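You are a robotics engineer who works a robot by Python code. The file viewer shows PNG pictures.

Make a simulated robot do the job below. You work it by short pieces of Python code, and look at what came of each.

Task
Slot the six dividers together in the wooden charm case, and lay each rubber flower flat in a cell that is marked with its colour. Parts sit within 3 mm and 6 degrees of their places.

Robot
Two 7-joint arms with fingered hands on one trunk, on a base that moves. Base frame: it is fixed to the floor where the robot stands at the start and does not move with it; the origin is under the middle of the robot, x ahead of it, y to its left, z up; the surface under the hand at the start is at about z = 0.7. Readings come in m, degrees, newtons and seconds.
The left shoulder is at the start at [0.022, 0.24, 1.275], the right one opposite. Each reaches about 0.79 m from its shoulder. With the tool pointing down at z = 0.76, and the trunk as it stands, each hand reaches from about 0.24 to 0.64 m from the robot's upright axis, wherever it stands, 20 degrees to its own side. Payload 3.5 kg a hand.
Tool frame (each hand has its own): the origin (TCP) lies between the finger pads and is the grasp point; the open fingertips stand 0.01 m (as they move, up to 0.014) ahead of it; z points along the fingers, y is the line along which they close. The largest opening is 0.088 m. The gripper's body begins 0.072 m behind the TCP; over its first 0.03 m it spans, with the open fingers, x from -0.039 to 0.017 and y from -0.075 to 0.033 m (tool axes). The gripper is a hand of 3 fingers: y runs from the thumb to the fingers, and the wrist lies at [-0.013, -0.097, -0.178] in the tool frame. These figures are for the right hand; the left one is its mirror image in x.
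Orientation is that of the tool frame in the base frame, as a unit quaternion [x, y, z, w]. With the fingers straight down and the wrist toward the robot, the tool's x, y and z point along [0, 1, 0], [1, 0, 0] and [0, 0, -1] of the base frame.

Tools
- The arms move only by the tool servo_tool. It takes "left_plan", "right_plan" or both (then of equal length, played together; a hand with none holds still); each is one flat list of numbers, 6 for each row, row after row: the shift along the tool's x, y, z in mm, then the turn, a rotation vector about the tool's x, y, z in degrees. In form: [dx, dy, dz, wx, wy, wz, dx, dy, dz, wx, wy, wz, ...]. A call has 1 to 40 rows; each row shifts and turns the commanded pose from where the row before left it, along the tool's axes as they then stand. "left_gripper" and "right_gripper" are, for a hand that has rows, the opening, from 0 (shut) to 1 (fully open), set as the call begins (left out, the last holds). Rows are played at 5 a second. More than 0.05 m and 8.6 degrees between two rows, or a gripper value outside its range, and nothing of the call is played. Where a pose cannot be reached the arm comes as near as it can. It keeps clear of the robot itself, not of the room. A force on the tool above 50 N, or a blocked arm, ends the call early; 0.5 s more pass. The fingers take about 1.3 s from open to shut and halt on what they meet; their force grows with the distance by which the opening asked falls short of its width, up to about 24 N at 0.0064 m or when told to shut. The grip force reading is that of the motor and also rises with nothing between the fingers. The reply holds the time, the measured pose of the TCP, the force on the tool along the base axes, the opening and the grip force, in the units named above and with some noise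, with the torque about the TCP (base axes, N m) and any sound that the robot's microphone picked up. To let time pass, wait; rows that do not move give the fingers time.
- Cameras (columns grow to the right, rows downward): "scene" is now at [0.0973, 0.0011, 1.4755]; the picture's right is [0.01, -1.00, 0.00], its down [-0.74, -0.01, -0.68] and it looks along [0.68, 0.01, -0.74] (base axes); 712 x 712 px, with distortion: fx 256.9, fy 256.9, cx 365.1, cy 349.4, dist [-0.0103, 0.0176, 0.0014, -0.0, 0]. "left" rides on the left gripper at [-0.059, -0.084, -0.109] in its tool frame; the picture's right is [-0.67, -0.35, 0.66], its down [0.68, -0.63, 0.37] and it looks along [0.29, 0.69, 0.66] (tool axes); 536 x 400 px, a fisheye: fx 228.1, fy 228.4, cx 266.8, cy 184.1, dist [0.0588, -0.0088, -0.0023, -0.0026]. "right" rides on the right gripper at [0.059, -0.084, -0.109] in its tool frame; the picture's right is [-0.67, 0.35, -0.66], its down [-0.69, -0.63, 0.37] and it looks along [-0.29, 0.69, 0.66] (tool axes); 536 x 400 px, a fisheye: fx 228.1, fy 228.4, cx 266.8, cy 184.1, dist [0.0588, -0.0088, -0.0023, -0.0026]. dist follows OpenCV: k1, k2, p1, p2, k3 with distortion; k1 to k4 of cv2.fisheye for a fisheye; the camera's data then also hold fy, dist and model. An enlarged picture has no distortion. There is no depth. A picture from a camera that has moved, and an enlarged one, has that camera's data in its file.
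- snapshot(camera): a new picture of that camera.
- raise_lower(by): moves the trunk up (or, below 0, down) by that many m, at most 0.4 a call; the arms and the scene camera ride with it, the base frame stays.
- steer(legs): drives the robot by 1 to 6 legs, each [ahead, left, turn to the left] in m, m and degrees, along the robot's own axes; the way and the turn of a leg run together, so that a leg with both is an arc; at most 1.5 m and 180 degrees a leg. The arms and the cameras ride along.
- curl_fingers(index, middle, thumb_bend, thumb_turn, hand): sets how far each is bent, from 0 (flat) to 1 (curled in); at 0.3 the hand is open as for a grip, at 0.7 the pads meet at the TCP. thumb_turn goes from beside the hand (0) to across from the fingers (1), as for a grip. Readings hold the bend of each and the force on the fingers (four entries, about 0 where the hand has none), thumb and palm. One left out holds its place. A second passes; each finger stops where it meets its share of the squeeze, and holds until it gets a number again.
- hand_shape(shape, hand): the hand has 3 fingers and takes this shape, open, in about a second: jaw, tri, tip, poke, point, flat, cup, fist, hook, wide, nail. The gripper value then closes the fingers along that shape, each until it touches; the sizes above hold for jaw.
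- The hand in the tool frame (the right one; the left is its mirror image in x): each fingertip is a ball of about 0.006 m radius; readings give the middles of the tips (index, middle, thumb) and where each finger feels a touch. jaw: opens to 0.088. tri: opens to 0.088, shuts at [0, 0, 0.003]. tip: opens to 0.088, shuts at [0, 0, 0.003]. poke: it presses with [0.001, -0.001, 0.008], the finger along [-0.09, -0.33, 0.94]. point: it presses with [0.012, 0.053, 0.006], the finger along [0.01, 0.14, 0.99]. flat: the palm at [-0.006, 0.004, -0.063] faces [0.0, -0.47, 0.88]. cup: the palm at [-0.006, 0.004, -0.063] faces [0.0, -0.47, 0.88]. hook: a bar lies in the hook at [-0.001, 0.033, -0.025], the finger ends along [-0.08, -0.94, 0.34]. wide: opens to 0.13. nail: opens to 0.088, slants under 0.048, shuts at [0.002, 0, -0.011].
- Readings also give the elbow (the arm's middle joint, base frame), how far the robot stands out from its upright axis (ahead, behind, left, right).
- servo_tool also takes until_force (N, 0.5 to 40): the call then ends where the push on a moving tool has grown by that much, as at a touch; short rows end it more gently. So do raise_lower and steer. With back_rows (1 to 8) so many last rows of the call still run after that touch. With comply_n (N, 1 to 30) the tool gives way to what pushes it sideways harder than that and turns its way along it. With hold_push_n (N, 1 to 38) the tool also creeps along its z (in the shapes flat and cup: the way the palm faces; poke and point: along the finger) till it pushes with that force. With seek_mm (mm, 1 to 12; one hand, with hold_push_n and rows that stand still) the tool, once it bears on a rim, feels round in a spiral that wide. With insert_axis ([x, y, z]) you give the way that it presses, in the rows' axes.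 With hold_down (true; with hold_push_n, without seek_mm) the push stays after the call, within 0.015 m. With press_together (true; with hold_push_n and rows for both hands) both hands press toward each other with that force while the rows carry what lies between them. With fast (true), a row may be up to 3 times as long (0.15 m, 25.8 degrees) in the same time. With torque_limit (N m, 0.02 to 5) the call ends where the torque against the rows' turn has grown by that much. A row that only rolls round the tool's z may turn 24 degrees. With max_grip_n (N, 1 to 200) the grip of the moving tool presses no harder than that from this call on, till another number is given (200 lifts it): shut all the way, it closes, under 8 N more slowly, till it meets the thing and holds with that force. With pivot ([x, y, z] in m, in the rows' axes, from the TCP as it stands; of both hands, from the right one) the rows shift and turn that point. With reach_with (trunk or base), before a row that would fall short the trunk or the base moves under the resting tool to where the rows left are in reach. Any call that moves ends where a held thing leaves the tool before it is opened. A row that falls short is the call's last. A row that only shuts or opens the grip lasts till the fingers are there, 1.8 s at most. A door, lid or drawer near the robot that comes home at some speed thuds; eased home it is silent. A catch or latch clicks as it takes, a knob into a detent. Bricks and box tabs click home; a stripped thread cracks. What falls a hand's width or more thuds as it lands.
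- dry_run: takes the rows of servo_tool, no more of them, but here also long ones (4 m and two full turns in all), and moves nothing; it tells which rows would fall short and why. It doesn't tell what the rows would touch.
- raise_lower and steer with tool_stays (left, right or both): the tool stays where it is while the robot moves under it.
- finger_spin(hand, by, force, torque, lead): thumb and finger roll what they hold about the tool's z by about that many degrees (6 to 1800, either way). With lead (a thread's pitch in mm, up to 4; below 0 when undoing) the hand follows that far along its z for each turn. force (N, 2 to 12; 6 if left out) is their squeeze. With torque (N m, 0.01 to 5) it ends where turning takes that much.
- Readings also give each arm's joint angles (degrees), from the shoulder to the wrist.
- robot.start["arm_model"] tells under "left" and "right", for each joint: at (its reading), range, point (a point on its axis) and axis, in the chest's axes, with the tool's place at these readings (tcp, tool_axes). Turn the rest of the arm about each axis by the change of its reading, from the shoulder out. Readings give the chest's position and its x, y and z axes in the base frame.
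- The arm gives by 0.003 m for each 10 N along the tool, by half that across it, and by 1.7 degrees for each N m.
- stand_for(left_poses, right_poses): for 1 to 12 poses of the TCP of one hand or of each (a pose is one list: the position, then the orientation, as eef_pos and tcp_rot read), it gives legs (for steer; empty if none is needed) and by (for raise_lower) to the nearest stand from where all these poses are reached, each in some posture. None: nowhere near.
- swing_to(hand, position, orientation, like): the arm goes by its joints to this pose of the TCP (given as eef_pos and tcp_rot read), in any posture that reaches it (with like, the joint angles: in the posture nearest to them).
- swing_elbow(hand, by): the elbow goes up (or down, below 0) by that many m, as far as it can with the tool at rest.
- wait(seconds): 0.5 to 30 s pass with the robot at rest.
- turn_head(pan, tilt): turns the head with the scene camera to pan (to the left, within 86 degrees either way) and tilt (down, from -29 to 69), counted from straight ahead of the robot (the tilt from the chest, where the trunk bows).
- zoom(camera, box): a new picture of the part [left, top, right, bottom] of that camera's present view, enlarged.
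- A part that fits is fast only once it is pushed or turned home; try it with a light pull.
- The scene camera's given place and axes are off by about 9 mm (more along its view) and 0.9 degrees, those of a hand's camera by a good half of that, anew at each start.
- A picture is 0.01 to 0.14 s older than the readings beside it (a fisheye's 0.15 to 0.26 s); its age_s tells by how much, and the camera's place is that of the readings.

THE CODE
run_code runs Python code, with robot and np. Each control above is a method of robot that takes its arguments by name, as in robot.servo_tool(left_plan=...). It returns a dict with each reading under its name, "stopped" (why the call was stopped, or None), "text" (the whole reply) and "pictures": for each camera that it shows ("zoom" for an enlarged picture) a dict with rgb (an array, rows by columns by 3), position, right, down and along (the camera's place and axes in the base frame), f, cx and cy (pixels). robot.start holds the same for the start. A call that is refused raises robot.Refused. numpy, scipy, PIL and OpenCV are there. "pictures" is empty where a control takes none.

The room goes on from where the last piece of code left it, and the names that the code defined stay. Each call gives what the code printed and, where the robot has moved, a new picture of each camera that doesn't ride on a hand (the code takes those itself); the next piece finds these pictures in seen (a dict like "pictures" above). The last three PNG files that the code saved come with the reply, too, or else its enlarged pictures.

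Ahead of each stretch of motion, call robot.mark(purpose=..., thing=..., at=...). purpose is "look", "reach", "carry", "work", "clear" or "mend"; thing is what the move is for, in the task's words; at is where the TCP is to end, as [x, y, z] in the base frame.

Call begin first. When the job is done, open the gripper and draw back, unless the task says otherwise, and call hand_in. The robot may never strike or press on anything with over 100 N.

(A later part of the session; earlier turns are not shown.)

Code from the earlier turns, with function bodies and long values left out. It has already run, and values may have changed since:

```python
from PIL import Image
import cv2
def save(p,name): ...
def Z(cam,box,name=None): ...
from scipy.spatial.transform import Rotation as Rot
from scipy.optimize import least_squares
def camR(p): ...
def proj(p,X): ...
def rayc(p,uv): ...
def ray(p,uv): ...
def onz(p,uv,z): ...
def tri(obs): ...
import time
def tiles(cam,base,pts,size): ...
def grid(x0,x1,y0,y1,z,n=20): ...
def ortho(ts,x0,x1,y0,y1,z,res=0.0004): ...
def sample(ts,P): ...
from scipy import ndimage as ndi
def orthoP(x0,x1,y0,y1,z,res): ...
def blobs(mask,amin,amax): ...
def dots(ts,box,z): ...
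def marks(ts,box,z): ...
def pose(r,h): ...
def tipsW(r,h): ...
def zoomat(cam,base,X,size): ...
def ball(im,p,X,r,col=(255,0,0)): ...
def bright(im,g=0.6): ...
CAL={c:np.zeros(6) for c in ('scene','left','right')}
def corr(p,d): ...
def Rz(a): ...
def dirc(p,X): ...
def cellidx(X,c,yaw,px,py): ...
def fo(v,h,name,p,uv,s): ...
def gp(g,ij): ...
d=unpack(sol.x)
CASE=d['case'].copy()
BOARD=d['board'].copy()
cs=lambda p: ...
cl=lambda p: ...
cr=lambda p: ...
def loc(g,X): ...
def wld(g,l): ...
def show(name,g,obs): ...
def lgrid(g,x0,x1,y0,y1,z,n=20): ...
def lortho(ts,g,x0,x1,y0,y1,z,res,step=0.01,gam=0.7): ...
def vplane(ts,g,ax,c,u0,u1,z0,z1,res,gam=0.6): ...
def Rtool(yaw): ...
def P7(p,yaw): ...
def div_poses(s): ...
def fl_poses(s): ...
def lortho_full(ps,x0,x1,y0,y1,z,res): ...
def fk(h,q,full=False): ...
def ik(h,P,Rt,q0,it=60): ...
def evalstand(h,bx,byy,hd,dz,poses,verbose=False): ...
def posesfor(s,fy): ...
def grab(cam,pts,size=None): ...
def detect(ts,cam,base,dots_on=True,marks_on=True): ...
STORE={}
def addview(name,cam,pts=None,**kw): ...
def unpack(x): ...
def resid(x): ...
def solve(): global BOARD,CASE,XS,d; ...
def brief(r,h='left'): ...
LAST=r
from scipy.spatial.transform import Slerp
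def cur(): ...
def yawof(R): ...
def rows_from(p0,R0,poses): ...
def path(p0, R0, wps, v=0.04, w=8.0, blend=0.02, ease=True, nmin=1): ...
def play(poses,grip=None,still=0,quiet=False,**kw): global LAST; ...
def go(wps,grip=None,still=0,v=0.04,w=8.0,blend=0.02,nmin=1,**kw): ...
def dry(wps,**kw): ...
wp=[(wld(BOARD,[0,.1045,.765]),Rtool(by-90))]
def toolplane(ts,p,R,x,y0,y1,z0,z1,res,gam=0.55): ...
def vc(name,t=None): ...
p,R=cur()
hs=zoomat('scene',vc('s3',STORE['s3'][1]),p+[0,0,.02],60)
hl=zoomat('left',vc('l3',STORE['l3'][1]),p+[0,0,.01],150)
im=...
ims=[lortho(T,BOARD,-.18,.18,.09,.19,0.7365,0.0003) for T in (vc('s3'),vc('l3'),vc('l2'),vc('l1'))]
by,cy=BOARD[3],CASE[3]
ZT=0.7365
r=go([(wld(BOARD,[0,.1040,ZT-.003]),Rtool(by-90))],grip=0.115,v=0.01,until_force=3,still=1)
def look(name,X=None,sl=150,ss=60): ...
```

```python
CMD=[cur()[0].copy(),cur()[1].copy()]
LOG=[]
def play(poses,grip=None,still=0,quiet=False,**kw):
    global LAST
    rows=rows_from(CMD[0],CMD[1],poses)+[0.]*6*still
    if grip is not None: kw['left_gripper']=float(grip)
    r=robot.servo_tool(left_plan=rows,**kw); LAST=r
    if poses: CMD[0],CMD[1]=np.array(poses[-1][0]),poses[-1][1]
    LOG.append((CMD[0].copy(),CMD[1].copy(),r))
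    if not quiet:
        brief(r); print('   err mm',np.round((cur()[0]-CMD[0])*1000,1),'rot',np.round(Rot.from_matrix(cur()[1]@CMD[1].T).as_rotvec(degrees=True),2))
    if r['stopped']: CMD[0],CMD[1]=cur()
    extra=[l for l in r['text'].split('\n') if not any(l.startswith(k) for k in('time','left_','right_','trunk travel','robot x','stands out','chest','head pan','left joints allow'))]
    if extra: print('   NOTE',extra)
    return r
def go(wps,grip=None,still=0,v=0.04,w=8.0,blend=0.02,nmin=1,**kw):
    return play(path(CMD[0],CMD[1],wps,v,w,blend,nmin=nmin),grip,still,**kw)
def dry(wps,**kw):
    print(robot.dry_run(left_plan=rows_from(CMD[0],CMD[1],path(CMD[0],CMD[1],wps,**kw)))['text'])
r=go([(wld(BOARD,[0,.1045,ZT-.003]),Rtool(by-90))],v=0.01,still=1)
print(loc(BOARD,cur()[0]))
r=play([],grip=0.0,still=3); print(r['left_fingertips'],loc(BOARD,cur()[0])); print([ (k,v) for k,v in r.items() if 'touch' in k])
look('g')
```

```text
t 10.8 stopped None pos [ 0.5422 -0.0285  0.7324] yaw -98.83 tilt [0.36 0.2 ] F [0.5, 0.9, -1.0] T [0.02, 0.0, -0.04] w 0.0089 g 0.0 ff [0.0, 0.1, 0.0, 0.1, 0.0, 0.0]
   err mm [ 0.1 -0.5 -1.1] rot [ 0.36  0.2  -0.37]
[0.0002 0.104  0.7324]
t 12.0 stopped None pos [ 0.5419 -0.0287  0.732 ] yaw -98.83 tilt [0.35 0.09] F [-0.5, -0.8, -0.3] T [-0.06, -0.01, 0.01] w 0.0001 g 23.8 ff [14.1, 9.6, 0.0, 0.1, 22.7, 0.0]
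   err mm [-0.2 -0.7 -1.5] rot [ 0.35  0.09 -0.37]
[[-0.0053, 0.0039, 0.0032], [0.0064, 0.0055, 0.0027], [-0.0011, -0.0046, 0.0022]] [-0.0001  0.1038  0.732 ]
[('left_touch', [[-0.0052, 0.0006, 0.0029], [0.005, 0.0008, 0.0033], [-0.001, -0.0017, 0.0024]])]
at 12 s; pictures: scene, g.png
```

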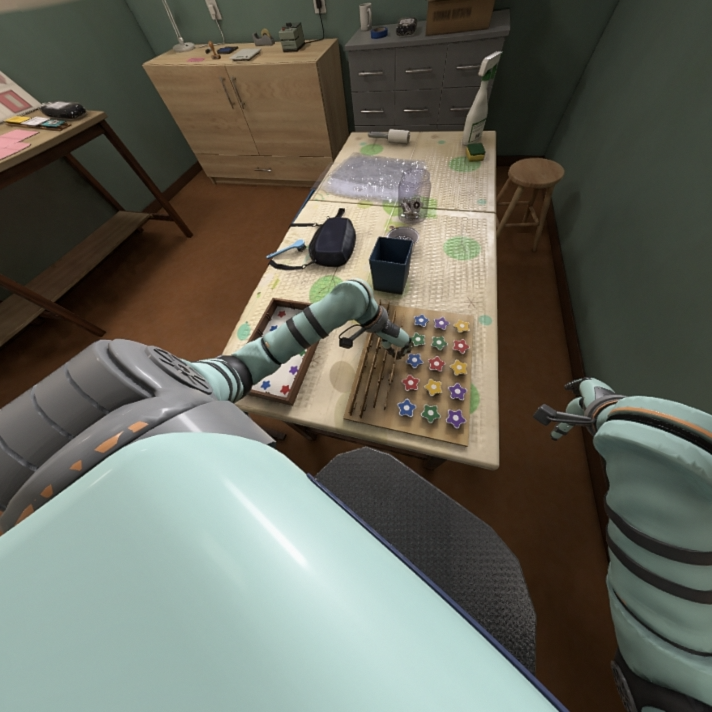

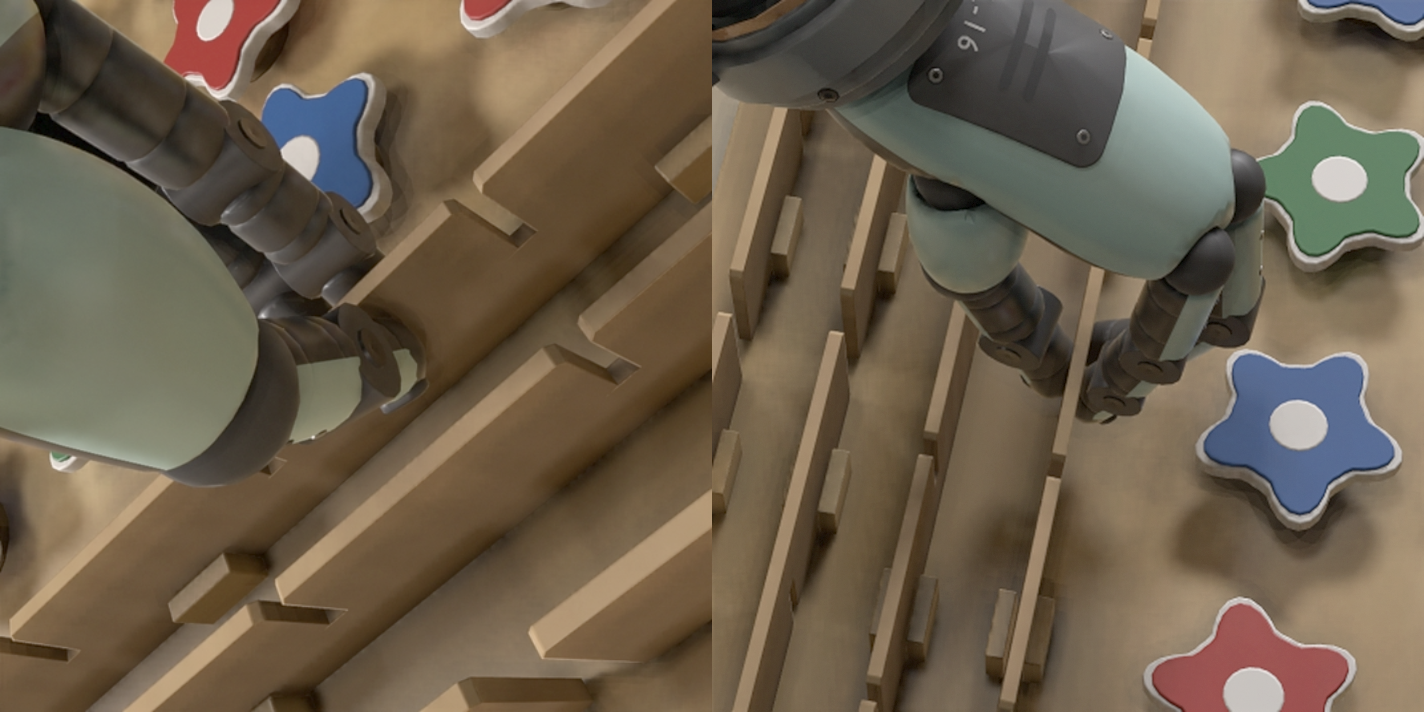

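```python
GRASP=cur()
robot.mark(purpose='carry',thing='first long divider',at=list(map(float,wld(CASE,[0,.0284,.731]))))
p=CMD[0].copy()
ps=path(CMD[0],CMD[1],[(p+[0,0,.014],CMD[1])],v=0.008,ease=False)
ps+=path(ps[-1][0],ps[-1][1],[(p+[0,0,.055],CMD[1]),(wld(CASE,[0,.0284-.02,.787]),Rtool(cy-90)),(wld(CASE,[0,.0284,.772]),Rtool(cy-90))],v=0.035,blend=0.02)
print(len(ps))
r=play(ps,still=2); print(r['left_fingertips'],r['left_touch'],loc(CASE,cur()[0]))
GC=lgrid(CASE,-.155,.155,-.09,.09,.725,40)
addview('l4','left',GC,dots_on=False); addview('s4','scene',dots_on=True); solve()
save(STORE['l4'][1],'l.png')
ims=[lortho(T,CASE,-.16,.16,-.1,.1,0.7385,0.0003) for T in (vc('s4'),vc('l4'))]
Image.fromarray(np.hstack(ims)).save('o2.png')
```

```text
15
t 15.5 stopped None pos [0.5719 0.3162 0.7716] yaw -99.76 tilt [0.01 0.11] F [0.0, -0.4, -0.4] T [0.0, 0.0, 0.02] w 0.0001 g 23.9 ff [14.6, 8.4, 0.1, 0.0, 23.1, 0.0]
   err mm [ 3.5  1.3 -0.4] rot [ 0.01  0.11 -0.14]
[[-0.0055, 0.0037, 0.004], [0.0076, 0.0043, 0.0033], [-0.0011, -0.0046, 0.0022]] [[-0.0055, 0.0008, 0.0031], [0.0072, 0.0007, 0.0037], [-0.0006, -0.0022, 0.0033]] [0.0032 0.0303 0.7716]
l4 mark 6 mean off mm [0.3456 1.0454] sd [0.3891 0.4175]
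s4 dot 15 mean off mm [0.2098 0.2101] sd [0.062  0.0585]
s4 mark 5 mean off mm [ 0.1839 -0.3323] sd [0.0943 0.1159]
scene [ 0.0038  0.0027  0.0014  0.      0.0069 -0.0011]  +- [0.0008 0.0008 0.0009 0.0011 0.0012 0.0011]
left [-0.0029  0.0004 -0.0013 -0.0007  0.0047  0.0013]  +- [0.0006 0.0004 0.0006 0.0011 0.001  0.001 ]
case [ 0.5639  0.2871  0.7057 -9.6141  0.057   0.057 ]  +- [0.0005 0.0005 0.0008 0.0711 0.0001 0.0001]
board [ 0.5267 -0.1315  0.7209 -8.4826  0.0639  0.0549]  +- [0.0005 0.0005 0.0008 0.0632 0.0001 0.0001]
odo [0.0006 0.0011 0.0112]  +- [0.0006 0.0007 0.0596]
   s0 [-0.2463  0.0333  0.0977] [ 0.0225 -0.0674 -0.0159]
   l0 [-0.5872  0.1746 -0.0869] [-0.1039  0.0078 -0.0345]
   r0 [-0.0119 -0.0328  0.0189] [-0.0049  0.0152 -0.0057]
   s1 [ 0.0216 -0.0067 -0.0225] [-0.0002  0.007  -0.0061]
   l1 [0.0478 0.9155 0.5725] [ 0.0014 -0.0527 -0.0133]
   s2 [ 0.1487 -0.0738  0.517 ] [0.0018 0.0416 0.0171]
   l2 [ 0.081  -0.4221  0.5973] [ 0.0358  0.1346 -0.0183]
   l3 [ 0.4097 -0.1206 -0.6927] [-0.0185  0.0201  0.0565]
   s3 [ 0.0052  0.0356 -0.1194] [-0.0142  0.0126  0.0038]
   l4 [-0.1409 -0.0762 -0.2291] [ 0.0487 -0.0409  0.0234]
   s4 [ 0.0464  0.0225 -0.3125] [-0.0092 -0.0012  0.    ]
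res 0.2256572192098139 1.5456699441004158
at 16 s; pictures: scene, l.png, o2.png
```

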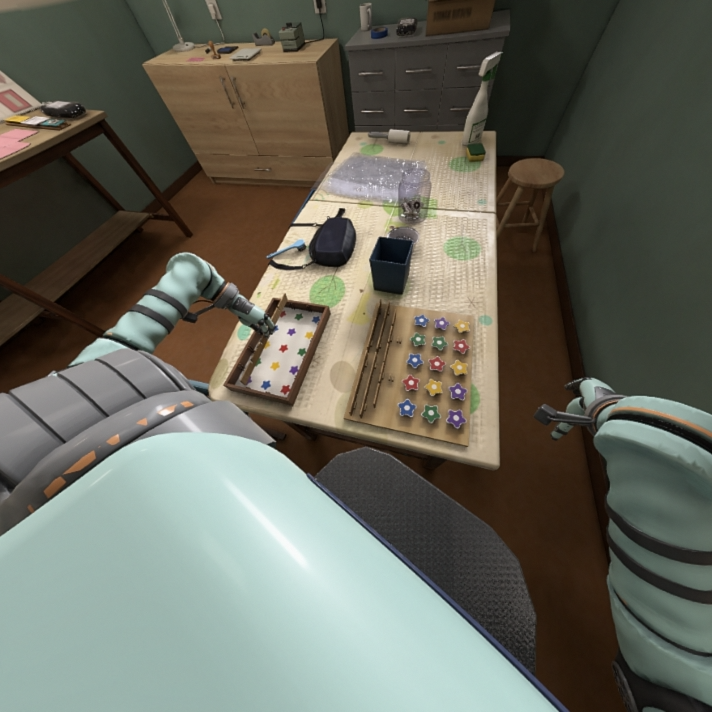

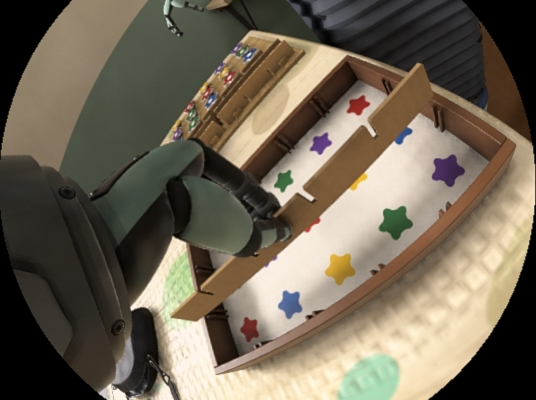

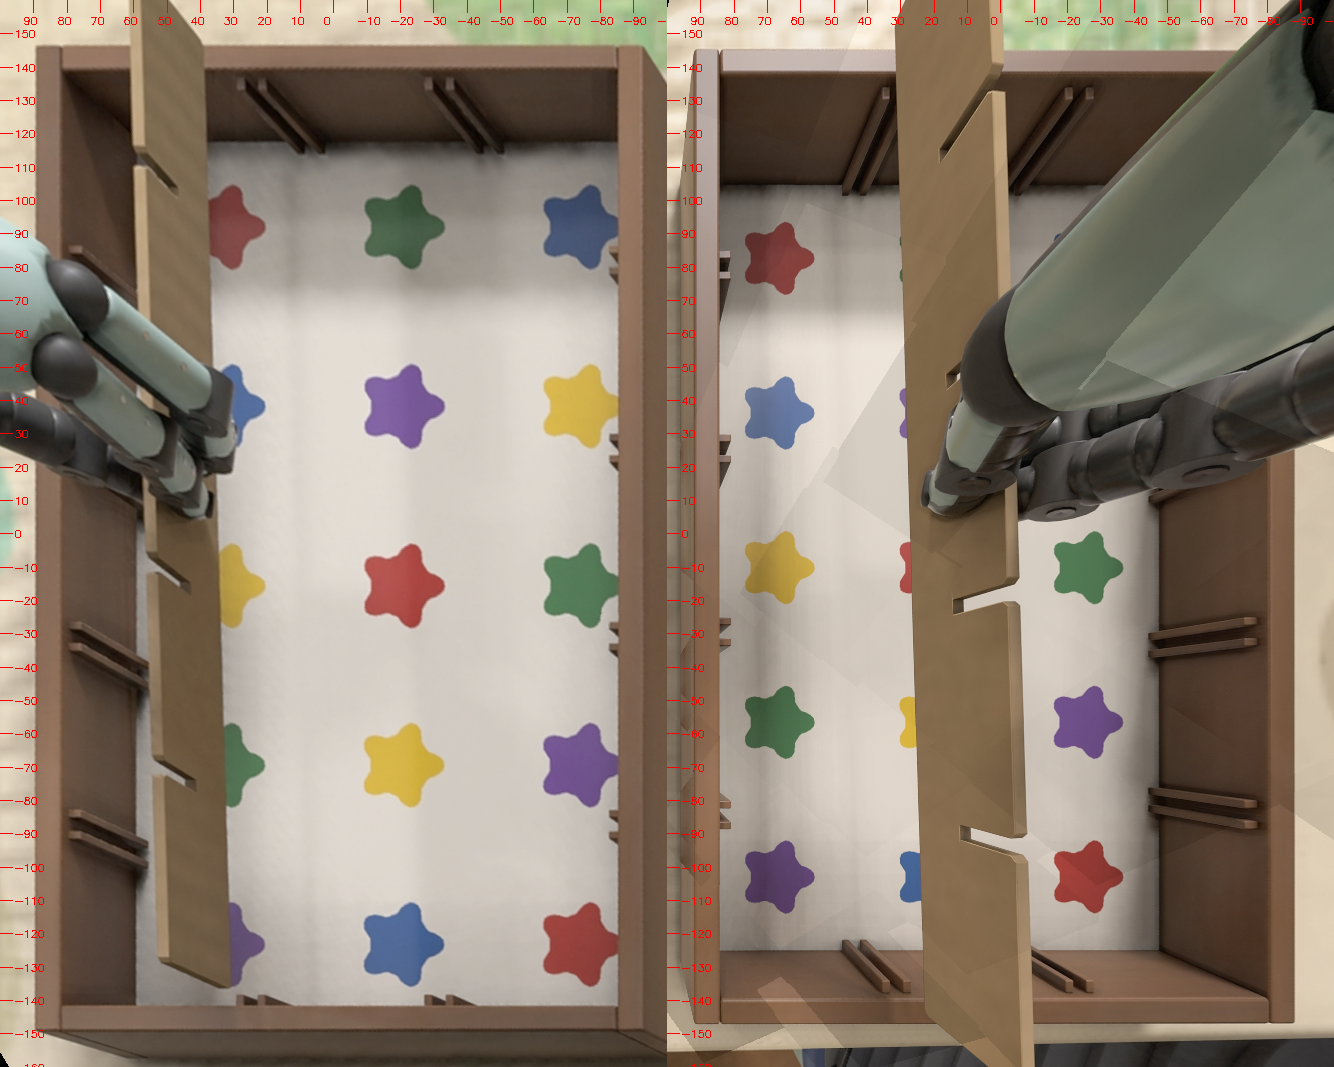

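```python
def sampts(ts,P):
    sh=P.shape[:-1]; P=P.reshape(-1,3); out=np.full((len(P),3),np.nan); best=np.zeros(len(P))
    return out
def profile(ts,X,t,w,along=0.0012):
    C=ts[0]['position']; r=X-C; r/=np.linalg.norm(r); m=np.cross(t,r); m/=np.linalg.norm(m)
    s=np.arange(-w-.0005,w+.00051,0.00005); a=np.linspace(-along,along,7)
    P=X+s[None,:,None]*m+a[:,None,None]*t
    cor=P[[0,0,-1,-1],[0,-1,0,-1]]; bt=None;bs=0
    for T in ts:
        c=(cor-C)@T['_R']
        if c[:,2].min()<=0: continue
        u=T['f']*c[:,0]/c[:,2]+T['cx']; v=T['f']*c[:,1]/c[:,2]+T['cy']; h,wd=T['rgb'].shape[:2]
        if u.min()>1 and v.min()>1 and u.max()<wd-2 and v.max()<h-2 and T['f']>bs: bt=T;bs=T['f']
    if bt is None: return None
    c=(P-C)@bt['_R']; u=(bt['f']*c[...,0]/c[...,2]+bt['cx']).astype(np.float32); v=(bt['f']*c[...,1]/c[...,2]+bt['cy']).astype(np.float32)
    im=cv2.remap(bt['rgb'],u,v,cv2.INTER_LINEAR).astype(float).mean(0)
    return s,np.sqrt(im),m
def findedge(ts,X,t,w,thr=0.35):
    o=profile(ts,X,t,w)
    if o is None: return None
    s,im,m=o
    g=np.linalg.norm(ndi.gaussian_filter1d(im,2.5,axis=0,order=1),axis=1)*6
    gg=g*np.exp(-0.5*(s/(1.3*w))**2); gg[np.abs(s)>w]=0
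    k=np.argmax(gg)
    if g[k]<thr or abs(s[k])>w-0.00008: return None
    den=g[k-1]-2*g[k]+g[k+1]; off=np.clip(0.5*(g[k-1]-g[k+1])/den,-1,1) if den<0 else 0
    return X+(s[k]+off*0.00005)*m
GEO=dict(lx=.1407,ly=.0838,wt=.007,wh=.031,H=.029,ht=.0015,hl=.1397,hs=.083)
def case_edges(G,Cl):
    lx,ly,wt,wh=G['lx'],G['ly'],G['wt'],G['wh']; E=[]
    for s in(1,-1):
        for (X,z,need) in((lx,0,1),(lx,wh,0),(lx+wt,wh,0)):
            E.append((np.array([s*X,-ly+.006,z]),np.array([s*X,ly-.006,z]),(not need) or s*Cl[0]<lx-0.02))
        for (Y,z,need) in((ly,0,1),(ly,wh,0),(ly+wt,wh,0)):
            E.append((np.array([-lx+.006,s*Y,z]),np.array([lx-.006,s*Y,z]),(not need) or s*Cl[1]<ly-0.02))
    return E
def div_edges(G,Cl,kind):
    hl=G['hl'] if kind=='long' else G['hs']; ht=G['ht'];H=G['H']; sy=np.sign(Cl[1]); E=[]
    E.append((np.array([-hl+.003,sy*ht,0]),np.array([hl-.003,sy*ht,0]),True))
    E.append((np.array([-hl+.003,-sy*ht,H]),np.array([hl-.003,-sy*ht,H]),True))
    for s in(1,-1):
        yy=-sy*ht if s*Cl[0]>hl else sy*ht
        E.append((np.array([s*hl,yy,.003]),np.array([s*hl,yy,H-.003]),True))
    return E
def Tcase(c): return np.array([c[0],c[1],CASE[2]]),Rz(c[2])
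def Tdiv(c,v,kind):
    pc,Rc=Tcase(c); Rb=Rz(0 if kind=='long' else 90)
    return pc+Rc@v[:3],Rc@Rb@Rot.from_rotvec(v[3:],degrees=True).as_matrix()
def fitscene(names,div0=None,kind='long',ws=(.003,.002,.001,.0007),geo=(),casefree=0.002,vsig=1.0,verbose=True):
    V=[]
    for n in names:
        cam,base,ts=STORE[n]; V.append(dict(cam=cam,base=corr(base,CAL[cam]),ts=[corr(t,CAL[cam]) for t in ts],marks=[(ij,u) for k,ij,X,u in detect(ts,cam,base,dots_on=False)]))
    nv=len(V); c0=np.array([CASE[0],CASE[1],CASE[3]])
    x=np.r_[c0,np.zeros(6) if div0 is None else div0,np.zeros(6*nv),[GEO[k] for k in geo]]; xi=x.copy()
    def getG(x): G=dict(GEO); G.update(zip(geo,x[9+6*nv:])); return G
    def cams(x):
        out=[]
        for i,v in enumerate(V):
            dd=x[9+6*i:15+6*i]; R=camR(v['base']); out.append((v['base']['position']+R@dd[:3],R@Rot.from_rotvec(dd[3:]).as_matrix()))
        return out
    def edges(x,i,ref):
        G=getG(x); out=[]
        for ob,(p,R) in enumerate([Tcase(x[:3])]+([Tdiv(x[:3],x[3:9],kind)] if div0 is not None else [])):
            E=case_edges(G,ref[i][ob]) if ob==0 else div_edges(G,ref[i][ob],kind)
            out+=[(p+R@a,p+R@b,ok,ob) for a,b,ok in E]
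        return out
    for w in ws:
        CM=cams(x); ref=[[R.T@(CM[i][0]-p) for p,R in (Tcase(x[:3]),Tdiv(x[:3],x[3:9],kind))] for i in range(nv)]
        meas=[]
        for i,v in enumerate(V):
            ts=[dict(t,position=CM[i][0],_R=CM[i][1]) for t in v['ts']]; mm=[]
            for k,(a,b,ok,ob) in enumerate(edges(x,i,ref)):
                L=np.linalg.norm(b-a); t=(b-a)/L; us=[]
                if ok:
                    for f in np.linspace(0,1,max(8,int(L/(.007 if ob==0 else .004)))):
                        X=findedge(ts,a+f*(b-a),t,w if ob else min(w,.0012))
                        if X is not None: u=(X-CM[i][0]); us.append((u@CM[i][1])/np.linalg.norm(u)*np.linalg.norm(u))
                mm.append(np.array(us).reshape(-1,3))
            meas.append(mm)
        def res(x,split=False):
            CM=cams(x); r=[]; pc,Rc=Tcase(x[:3]); info=[]
            for i,v in enumerate(V):
                C,R=CM[i]
                for k,(a,b,ok,ob) in enumerate(edges(x,i,ref)):
                    if len(meas[i][k]):
                        n=np.cross(a-C,b-C); n/=np.linalg.norm(n); e=(meas[i][k]@R.T)@n
                        r.append(e/(0.0004 if ob==0 else 0.00025)); info.append((names[i],ob,k,len(e),round(np.median(e)*1000,2),round(np.median(np.abs(e-np.median(e)))*1000,2)))
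                for ij,u in v['marks']:
                    X=pc+Rc@np.array([ij[0]*CASE[4],ij[1]*CASE[5],0]); c=(X-C)@R; r.append((c-u*np.linalg.norm(c))/0.0001)
            if split: return info
            return np.concatenate(r)
        def allres(x):
            r=res(x); r=np.sign(r)*np.sqrt(np.log1p(r*r))
            pr=[(x[:3]-c0)/[casefree,casefree,casefree*200],(x[3:9]-xi[3:9])/[.01,.01,.01,10,5,5]]
            for i in range(nv): pr.append(x[9+6*i:15+6*i]/np.array([.0006]*3+[.0015]*3)/vsig)
            pr.append((x[9+6*nv:]-xi[9+6*nv:])/.002)
            return np.concatenate([r]+pr)
        s=least_squares(allres,x,x_scale=np.r_[.001,.001,.3,.001,.001,.001,1,.3,.3,([.001]*3+[.003]*3)*nv,[.001]*len(geo)],max_nfev=30); x=s.x
    out=dict(case=x[:3],div=x[3:9],G=getG(x),kind=kind,info=res(x,True),names=names,views=[])
    CM=cams(x)
    for i,v in enumerate(V):
        R=CM[i][1]; out['views'].append([dict(t,position=CM[i][0],right=R[:,0],down=R[:,1],along=R[:,2]) for t in v['ts']])
    out['edges']=[edges(x,i,ref) for i in range(nv)]
    if verbose:
        print('case shift mm',np.round((x[:2]-c0[:2])*1000,2),'yaw',round(x[2]-c0[2],3),'marks',[len(v['marks']) for v in V],'viewd',[np.round(x[9+6*i:12+6*i]*1000,1) for i in range(nv)],{k:round(out['G'][k]*1000,2) for k in geo})
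        if div0 is not None:
            print('div (case frame) mm',np.round(x[3:6]*1000,2),'roll,pitch,yaw',np.round(x[6:9],2))
            p,R=Tdiv(x[:3],x[3:9],kind); pc,Rc=Tcase(x[:3]); hl=out['G']['hl' if kind=='long' else 'hs']
            for sgn in(1,-1): print('  bottom corner',np.round(Rc.T@(p+R@[sgn*hl,0,0]-pc)*1000,2))
    return out
def overlay(F,name='ov.png',z=0.737,box=(-.16,.16,-.1,.1),res=0.0003):
    ims=[]; g=np.array([F['case'][0],F['case'][1],0,F['case'][2]])
    for ts,E in zip(F['views'],F['edges']):
        im=lortho(ts,g,*box,z,res); C=ts[0]['position']
        for a,b,ok,ob in E:
            if not ok: continue
            for f in np.linspace(0,1,max(6,int(np.linalg.norm(b-a)/.005))):
                X=a+f*(b-a); X=C+(X-C)*(z-C[2])/(X[2]-C[2]); l=loc(g,X)
                cv2.circle(im,(int((box[3]-l[1])/res*16),int((box[1]-l[0])/res*16)),18,(0,255,0) if ob else (0,255,255),-1,cv2.LINE_AA,4)
        ims.append(im)
    Image.fromarray(np.hstack(ims)).save(name)
t0=time.time()
F=fitscene(['l4','s4'],np.array([.003,.0305,.0414,0,0,1.3]),'long',geo=('lx','ly','wt','wh','H','hl'))
print(time.time()-t0); print(F['info']); overlay(F)
```

```text
case shift mm [ 0.13 -0.21] yaw 0.02 marks [6, 5] viewd [array([-0.2,  0. , -0.1]), array([-0. ,  0.2,  0. ])] {'lx': np.float64(140.91), 'ly': np.float64(84.03), 'wt': np.float64(7.35), 'wh': np.float64(30.64), 'H': np.float64(27.93), 'hl': np.float64(139.94)}
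div (case frame) mm [ 1.41 30.8  40.95] roll,pitch,yaw [3.74 0.06 1.74]
  bottom corner [141.28  35.04  40.93]
  bottom corner [-138.47   26.56   40.97]
15.445831775665283
[('l4', 0, 0, 14, np.float64(-0.08), np.float64(0.04)), ('l4', 0, 1, 16, np.float64(0.46), np.float64(0.01)), ('l4', 0, 2, 17, np.float64(-0.1), np.float64(0.04)), ('l4', 0, 4, 38, np.float64(0.04), np.float64(0.03)), ('l4', 0, 5, 38, np.float64(-0.17), np.float64(0.3)), ('l4', 0, 6, 17, np.float64(0.01), np.float64(0.02)), ('l4', 0, 7, 15, np.float64(0.38), np.float64(0.06)), ('l4', 0, 8, 19, np.float64(-0.16), np.float64(0.04)), ('l4', 0, 9, 22, np.float64(-0.04), np.float64(0.02)), ('l4', 0, 10, 23, np.float64(-0.01), np.float64(0.05)), ('l4', 0, 11, 26, np.float64(-0.06), np.float64(0.02)), ('l4', 1, 12, 68, np.float64(-0.0), np.float64(0.03)), ('l4', 1, 13, 62, np.float64(-0.0), np.float64(0.03)), ('l4', 1, 14, 5, np.float64(0.35), np.float64(0.13)), ('l4', 1, 15, 8, np.float64(-0.17), np.float64(0.2)), ('s4', 0, 0, 16, np.float64(-0.1), np.float64(0.08)), ('s4', 0, 1, 20, np.float64(0.32), np.float64(0.07)), ('s4', 0, 2, 20, np.float64(-0.11), np.float64(0.02)), ('s4', 0, 3, 28, np.float64(-0.03), np.float64(0.07)), ('s4', 0, 4, 34, np.float64(0.11), np.float64(0.05)), ('s4', 0, 5, 32, np.float64(-0.0), np.float64(0.04)), ('s4', 0, 7, 22, np.float64(-0.16), np.float64(0.02)), ('s4', 0, 8, 22, np.float64(0.2), np.float64(0.05)), ('s4', 0, 10, 38, np.float64(-0.01), np.float64(0.03)), ('s4', 0, 11, 38, np.float64(0.05), np.float64(0.08)), ('s4', 1, 12, 63, np.float64(-0.0), np.float64(0.05)), ('s4', 1, 13, 59, np.float64(0.01), np.float64(0.05)), ('s4', 1, 14, 8, np.float64(0.19), np.float64(0.25)), ('s4', 1, 15, 8, np.float64(-0.07), np.float64(0.12))]
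at 16 s; pictures: ov.png
```

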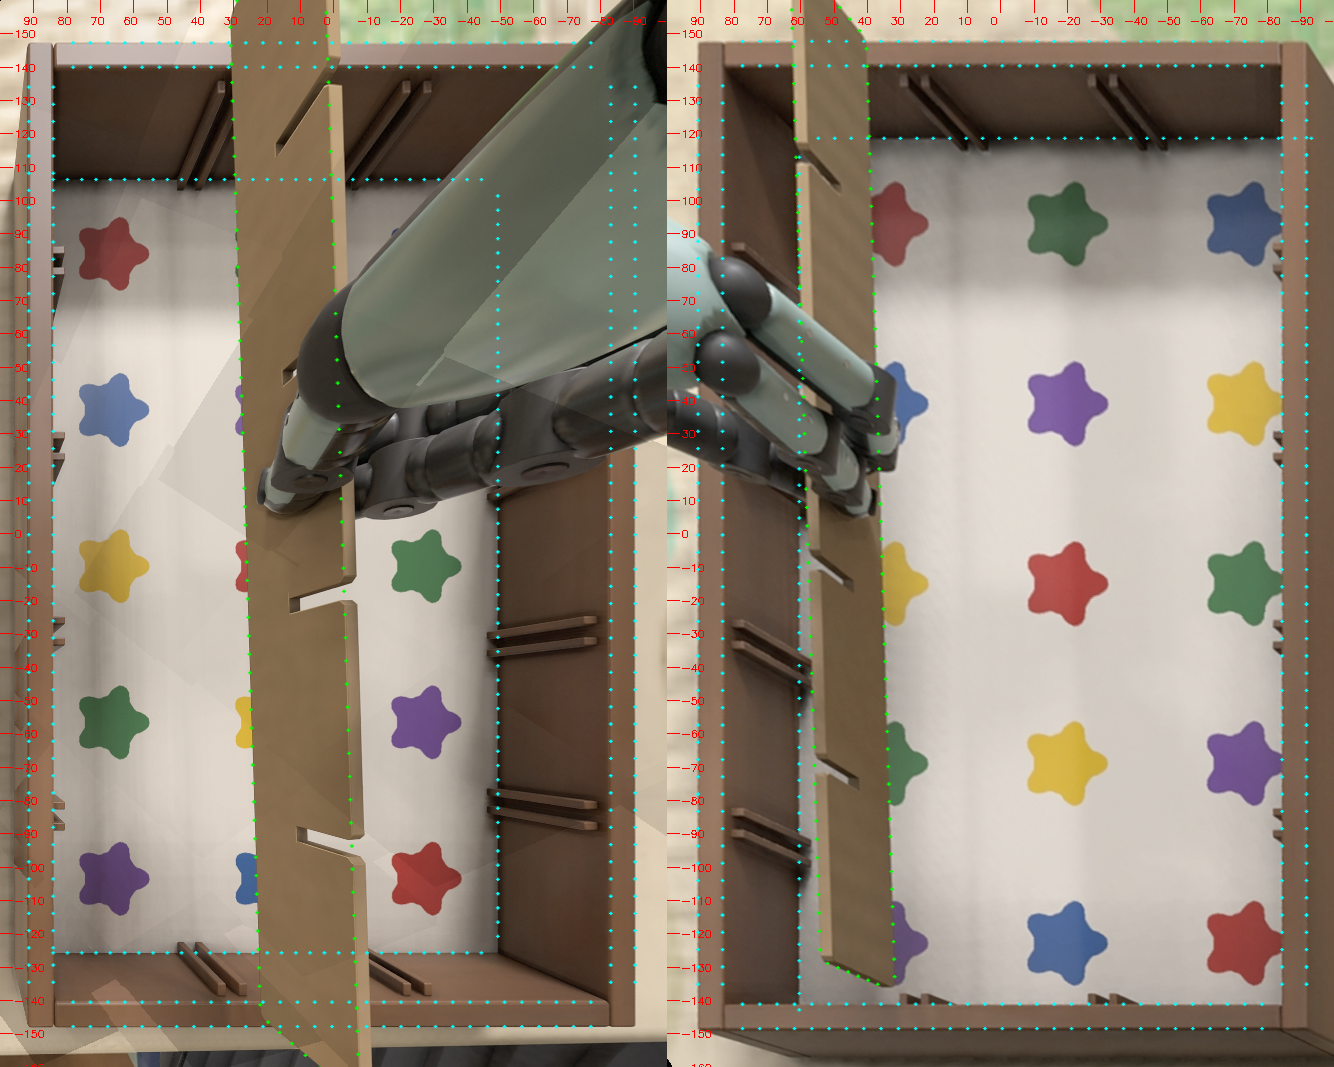

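```python
GEO.update(lx=.1409,ly=.084,wt=.0073,wh=.0307,H=.028,hl=.1399,hs=.083)
def delta_to(F,tgt,base=None):
    base=CMD if base is None else base
    p0,R0=Tdiv(F['case'],F['div'],F['kind']); p1,R1=Tdiv(F['case'],np.array(tgt,float),F['kind'])
    dR=R1@R0.T
    return p1+dR@(base[0]-p0), dR@base[1]
def measure(tag,div0,kind,ws=(.002,.001,.0007),pts=None,**kw):
    pts=GC if pts is None else pts
    for n,cam in(('l'+tag,'left'),('s'+tag,'scene')):
        base,ts=grab(cam,pts,size=80 if cam=='left' else 90); STORE[n]=(cam,base,ts)
    return fitscene(['l'+tag,'s'+tag],np.array(div0,float),kind,ws=ws,**kw)
tgt=[0,.0285,.0333,0,0,0]
wp=delta_to(F,tgt); print(wp[0]-CMD[0])
r=go([wp],v=0.005,w=2,still=2); print(r['left_touch'])
F=measure('5',tgt,'long'); overlay(F)
```

```text
[-0.0016 -0.0003 -0.0075]
t 16.8 stopped None pos [0.5704 0.3144 0.7644] yaw -101.49 tilt [-3.49  0.81] F [1.0, -0.1, -0.4] T [0.01, 0.0, -0.01] w 0.0001 g 23.9 ff [14.7, 8.3, 0.1, 0.0, 23.1, 0.1]
   err mm [ 3.6 -0.2 -0.1] rot [ 0.19  0.19 -0.14]
[[-0.0048, 0.001, 0.0028], [0.0069, 0.0009, 0.003], [-0.0013, -0.0026, 0.0031]]
case shift mm [ 0.38 -0.35] yaw 0.035 marks [7, 5] viewd [array([-0.1, -0.3,  0.3]), array([-0.4,  0. ,  0.3])] {}
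div (case frame) mm [ 0.02 27.92 34.21] roll,pitch,yaw [ 0.25 -0.02  0.08]
  bottom corner [139.92  28.1   34.27]
  bottom corner [-139.87   27.74   34.15]
at 17 s; pictures: scene, ov.png
```

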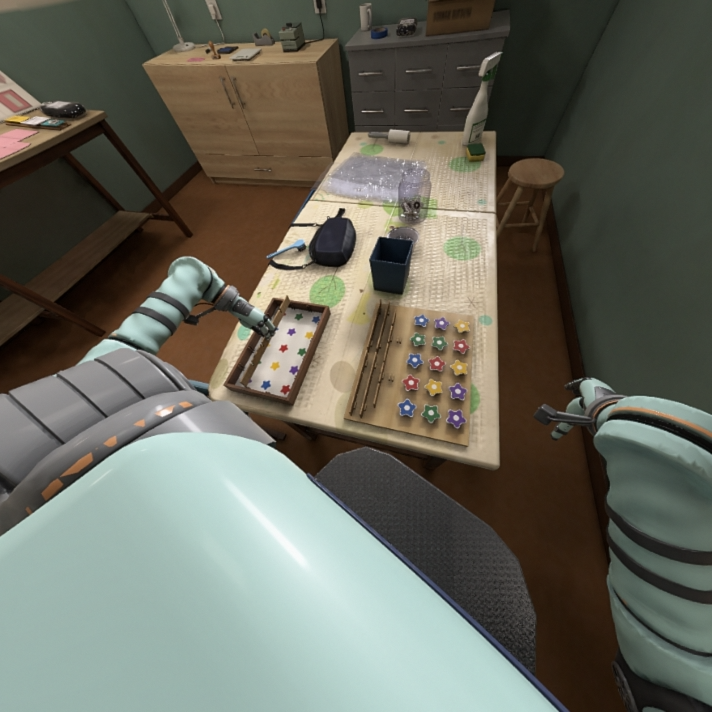

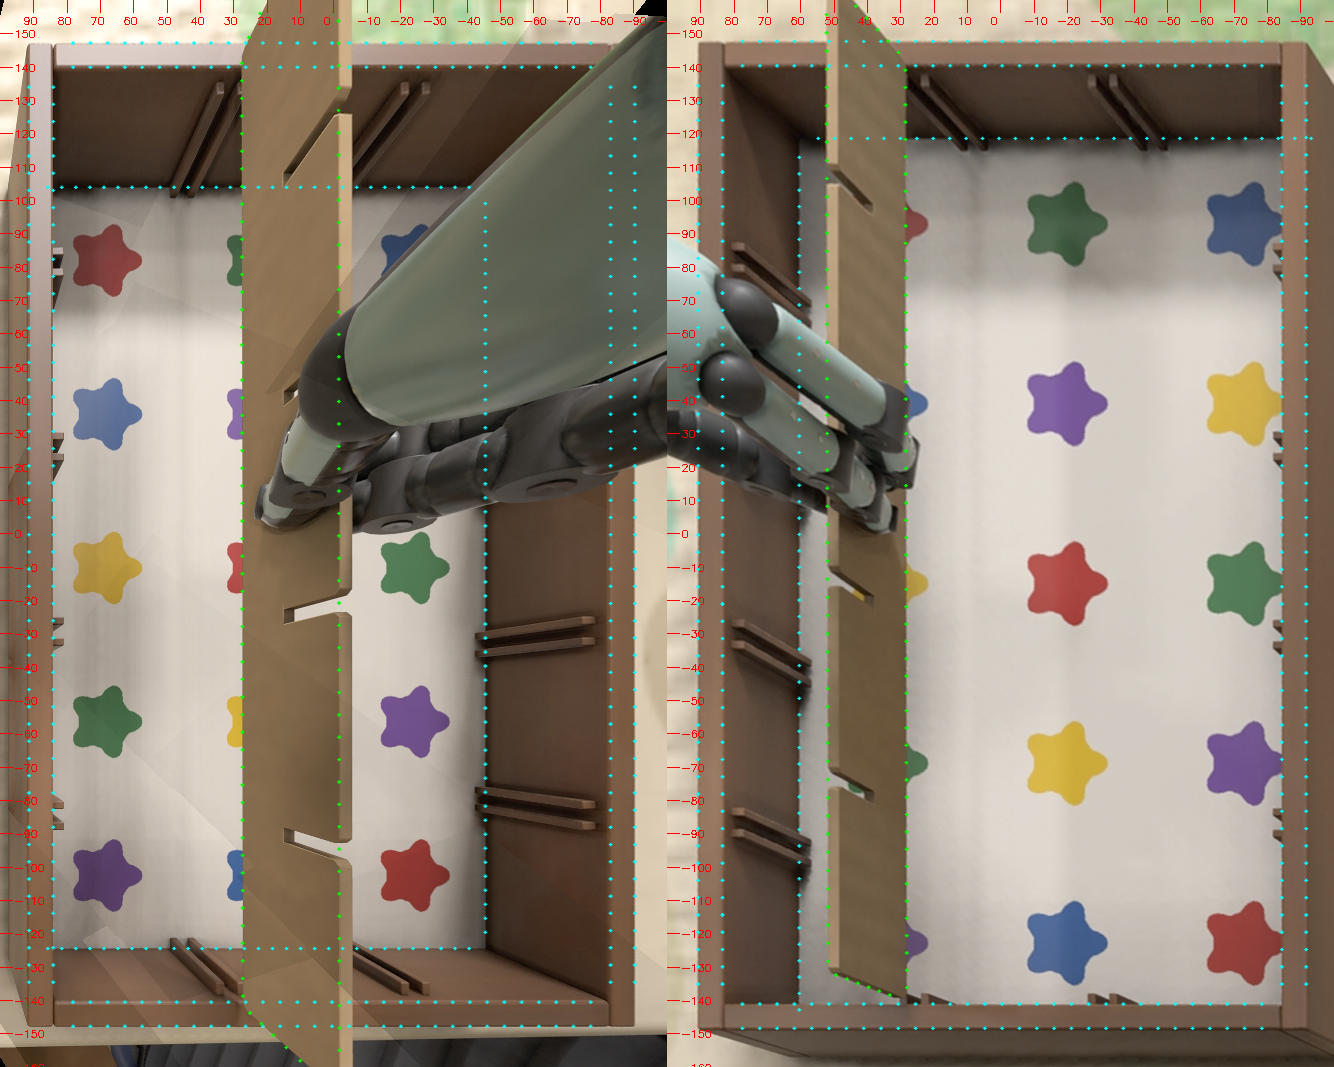

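```python
def div_edges(G,Cl,kind):
    hl=G['hl'] if kind=='long' else G['hs']; ht=G['ht'];H=G['H']; sy=np.sign(Cl[1]); E=[]
    E.append((np.array([-hl+.003,sy*ht,0]),np.array([hl-.003,sy*ht,0]),True))
    E.append((np.array([-hl+.003,-sy*ht,H]),np.array([hl-.003,-sy*ht,H]),True))
    E.append((np.array([-hl+.003,sy*ht,H]),np.array([hl-.003,sy*ht,H]),True))
    for s in(1,-1):
        yy=-sy*ht if s*Cl[0]>hl else sy*ht
        E.append((np.array([s*hl,yy,.003]),np.array([s*hl,yy,H-.003]),True))
    return E
GEO['H']=.0295
F=fitscene(['l5','s5'],np.array([0,.028,.0342,3,0,0.08]),'long',ws=(.001,.0007,.0005),geo=('H','hl','ht')); print([i for i in F['info'] if i[1]==1])
def sideview(F,name='sv.png',res=0.00022):
    p,R=Tdiv(F['case'],F['div'],F['kind']); G=F['G']; hl=G['hl' if F['kind']=='long' else 'hs']; ims=[]
    for ts,E in zip(F['views'],F['edges']):
        C=R.T@(ts[0]['position']-p); y=np.sign(C[1])*G['ht']
        xs=np.arange(-hl-.012,hl+.012,res); zs=np.arange(.042,-.016,-res); X,Zz=np.meshgrid(xs,zs)
        im=bright(sample(ts,np.stack([X,np.full_like(X,y),Zz],-1)@R.T+p),0.6)
        for a,b,ok,ob in E:
            if not ok or not ob: continue
            for f in np.linspace(0,1,max(6,int(np.linalg.norm(b-a)/.005))):
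                Q=R.T@(a+f*(b-a)-p); Q=C+(Q-C)*(y-C[1])/(Q[1]-C[1])
                cv2.circle(im,(int((Q[0]-xs[0])/res*16),int((zs[0]-Q[2])/res*16)),18,(0,255,0),-1,cv2.LINE_AA,4)
        ims.append(im)
    Image.fromarray(np.vstack(ims)).save(name)
sideview(F)
```

```text
case shift mm [ 0.39 -0.34] yaw 0.035 marks [7, 5] viewd [array([-0.1, -0.3,  0.3]), array([-0.4, -0. ,  0.2])] {'H': np.float64(29.76), 'hl': np.float64(139.88), 'ht': np.float64(1.55)}
div (case frame) mm [-0.29 27.98 34.27] roll,pitch,yaw [ 3.01 -0.02  0.08]
  bottom corner [139.59  28.17  34.33]
  bottom corner [-140.17   27.79   34.22]
[('l5', 1, 12, 68, np.float64(-0.0), np.float64(0.03)), ('l5', 1, 13, 61, np.float64(0.02), np.float64(0.03)), ('l5', 1, 14, 62, np.float64(-0.02), np.float64(0.02)), ('l5', 1, 15, 8, np.float64(-0.0), np.float64(0.0)), ('l5', 1, 16, 8, np.float64(-0.04), np.float64(0.01)), ('s5', 1, 12, 64, np.float64(-0.01), np.float64(0.04)), ('s5', 1, 13, 61, np.float64(0.01), np.float64(0.04)), ('s5', 1, 14, 63, np.float64(-0.01), np.float64(0.02)), ('s5', 1, 15, 8, np.float64(0.03), np.float64(0.01)), ('s5', 1, 16, 8, np.float64(-0.04), np.float64(0.01))]
at 17 s; pictures: sv.png
```

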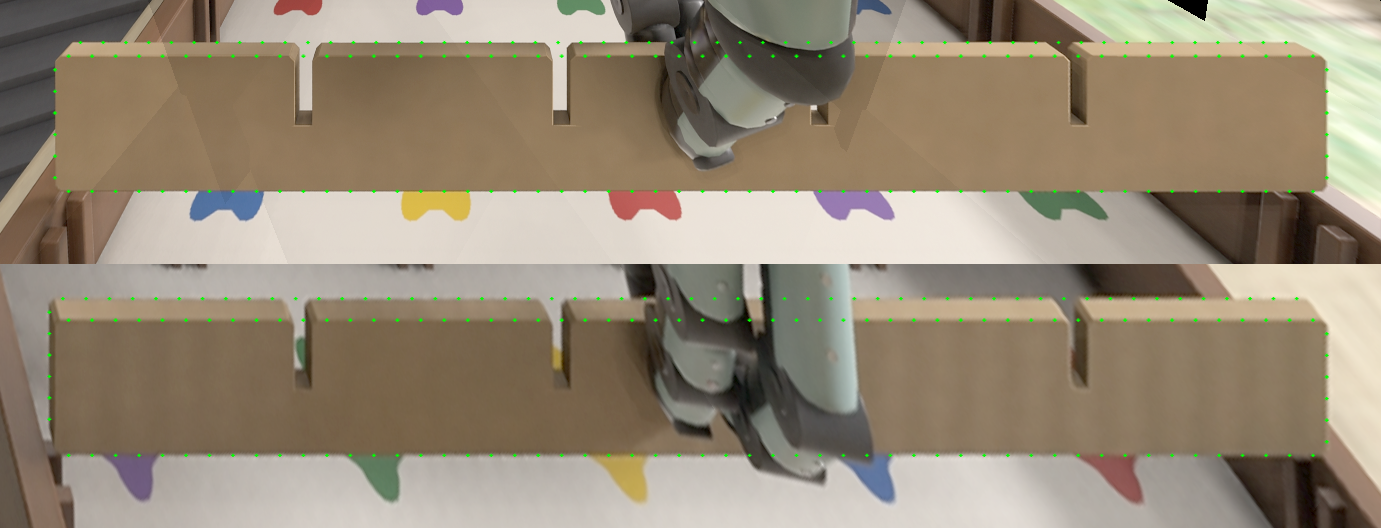

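```python
GEO.update(H=.02976,hl=.1399,ht=.00155)
g=np.array([F['case'][0],F['case'][1],0,F['case'][2]])
ims=[]
for ts,x in ((F['views'][0],.138),(F['views'][1],.138),(F['views'][0],-.138)):
    im=vplane(ts,g,'y',x,-.04,.04,.70,.745,.00008,0.45)
    for y in(-.0285,.0285):
        for s in(-1,1): cv2.line(im,(int((y+s*.0015+.04)/.00008),0),(int((y+s*.0015+.04)/.00008),im.shape[0]),(0,255,0),1)
    ims.append(im[:420])
Image.fromarray(np.vstack(ims)).save('o1.png')
```

```text
at 17 s; pictures: o1.png
```

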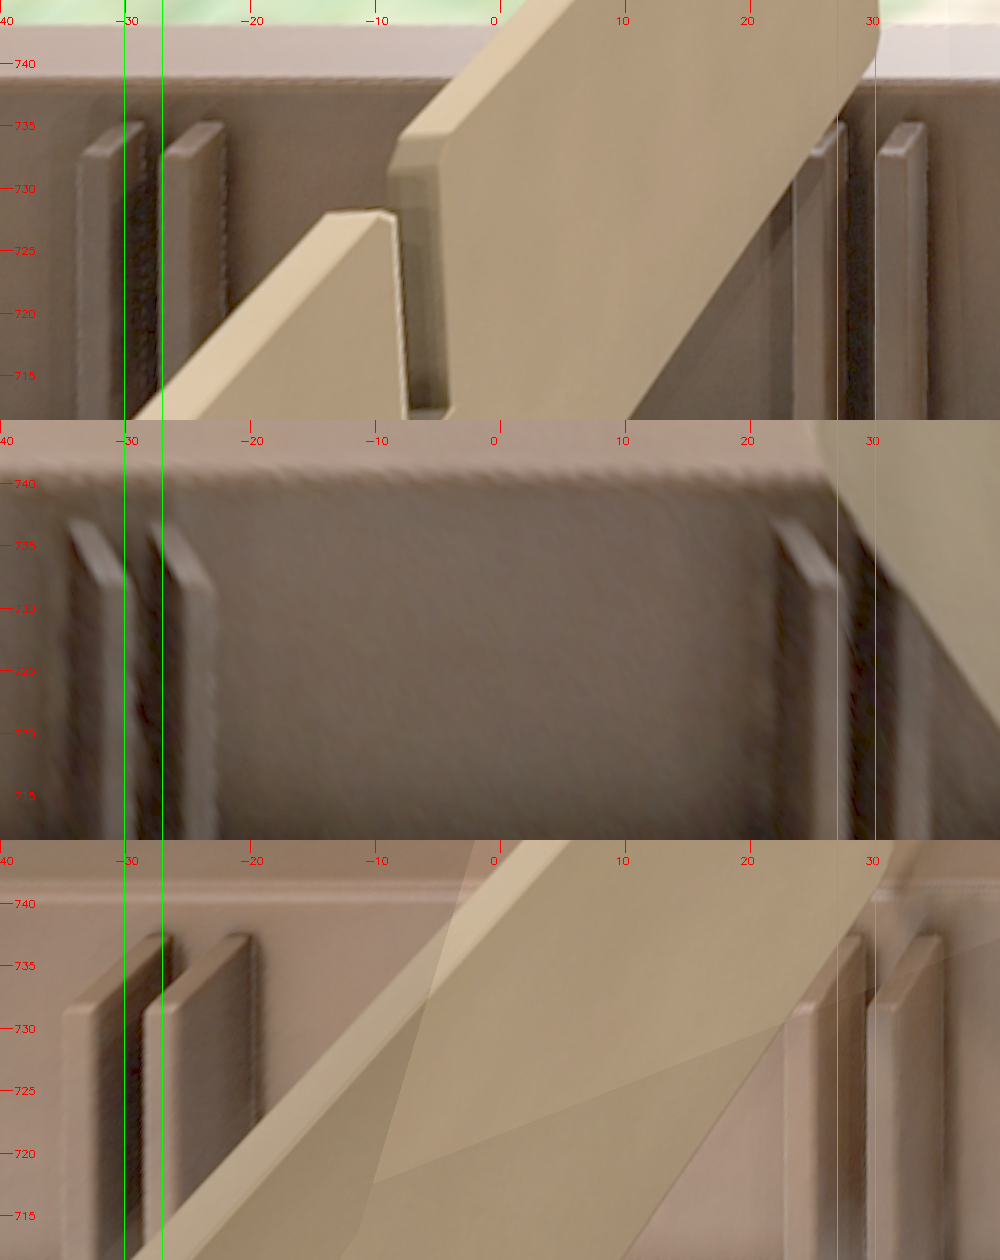

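```python
w1=delta_to(F,[0,.0285,.0320,0,0,0]); w2=delta_to(F,[0,.0285,.022,0,0,0])
ps=path(CMD[0],CMD[1],[w1],v=.004,w=1.6,ease=False)+[w1]; ps+=path(*w1,[w2],v=.004,ease=False)
r=play(ps,still=2,until_force=3); print(r['left_touch'])
F=measure('6',[0,.0285,.022,0,0,0],'long',ws=(.0012,.0008,.0005)); sideview(F)
```

```text
t 18.9 stopped None pos [0.5691 0.3173 0.753 ] yaw -101.63 tilt [-6.24  0.98] F [-0.3, -0.2, 0.1] T [-0.02, -0.02, 0.01] w 0.0001 g 24.3 ff [16.2, 6.4, 0.0, 0.1, 22.6, 0.1]
   err mm [1.7 1.  0.8] rot [ 0.4  -0.18 -0.18]
[[-0.0047, 0.0017, 0.0023], [0.0094, 0.0015, 0.0024], [-0.0011, -0.0015, 0.0015]]
case shift mm [0.44 0.58] yaw 0.118 marks [7, 5] viewd [array([-0.6, -0.8,  0.4]), array([-0.8, -0.1,  0.4])] {}
div (case frame) mm [ 0.15 28.81 22.76] roll,pitch,yaw [ 1.32  0.64 -0.36]
  bottom corner [140.04  27.94  21.18]
  bottom corner [-139.74   29.68   24.33]
at 19 s; pictures: scene, sv.png
```

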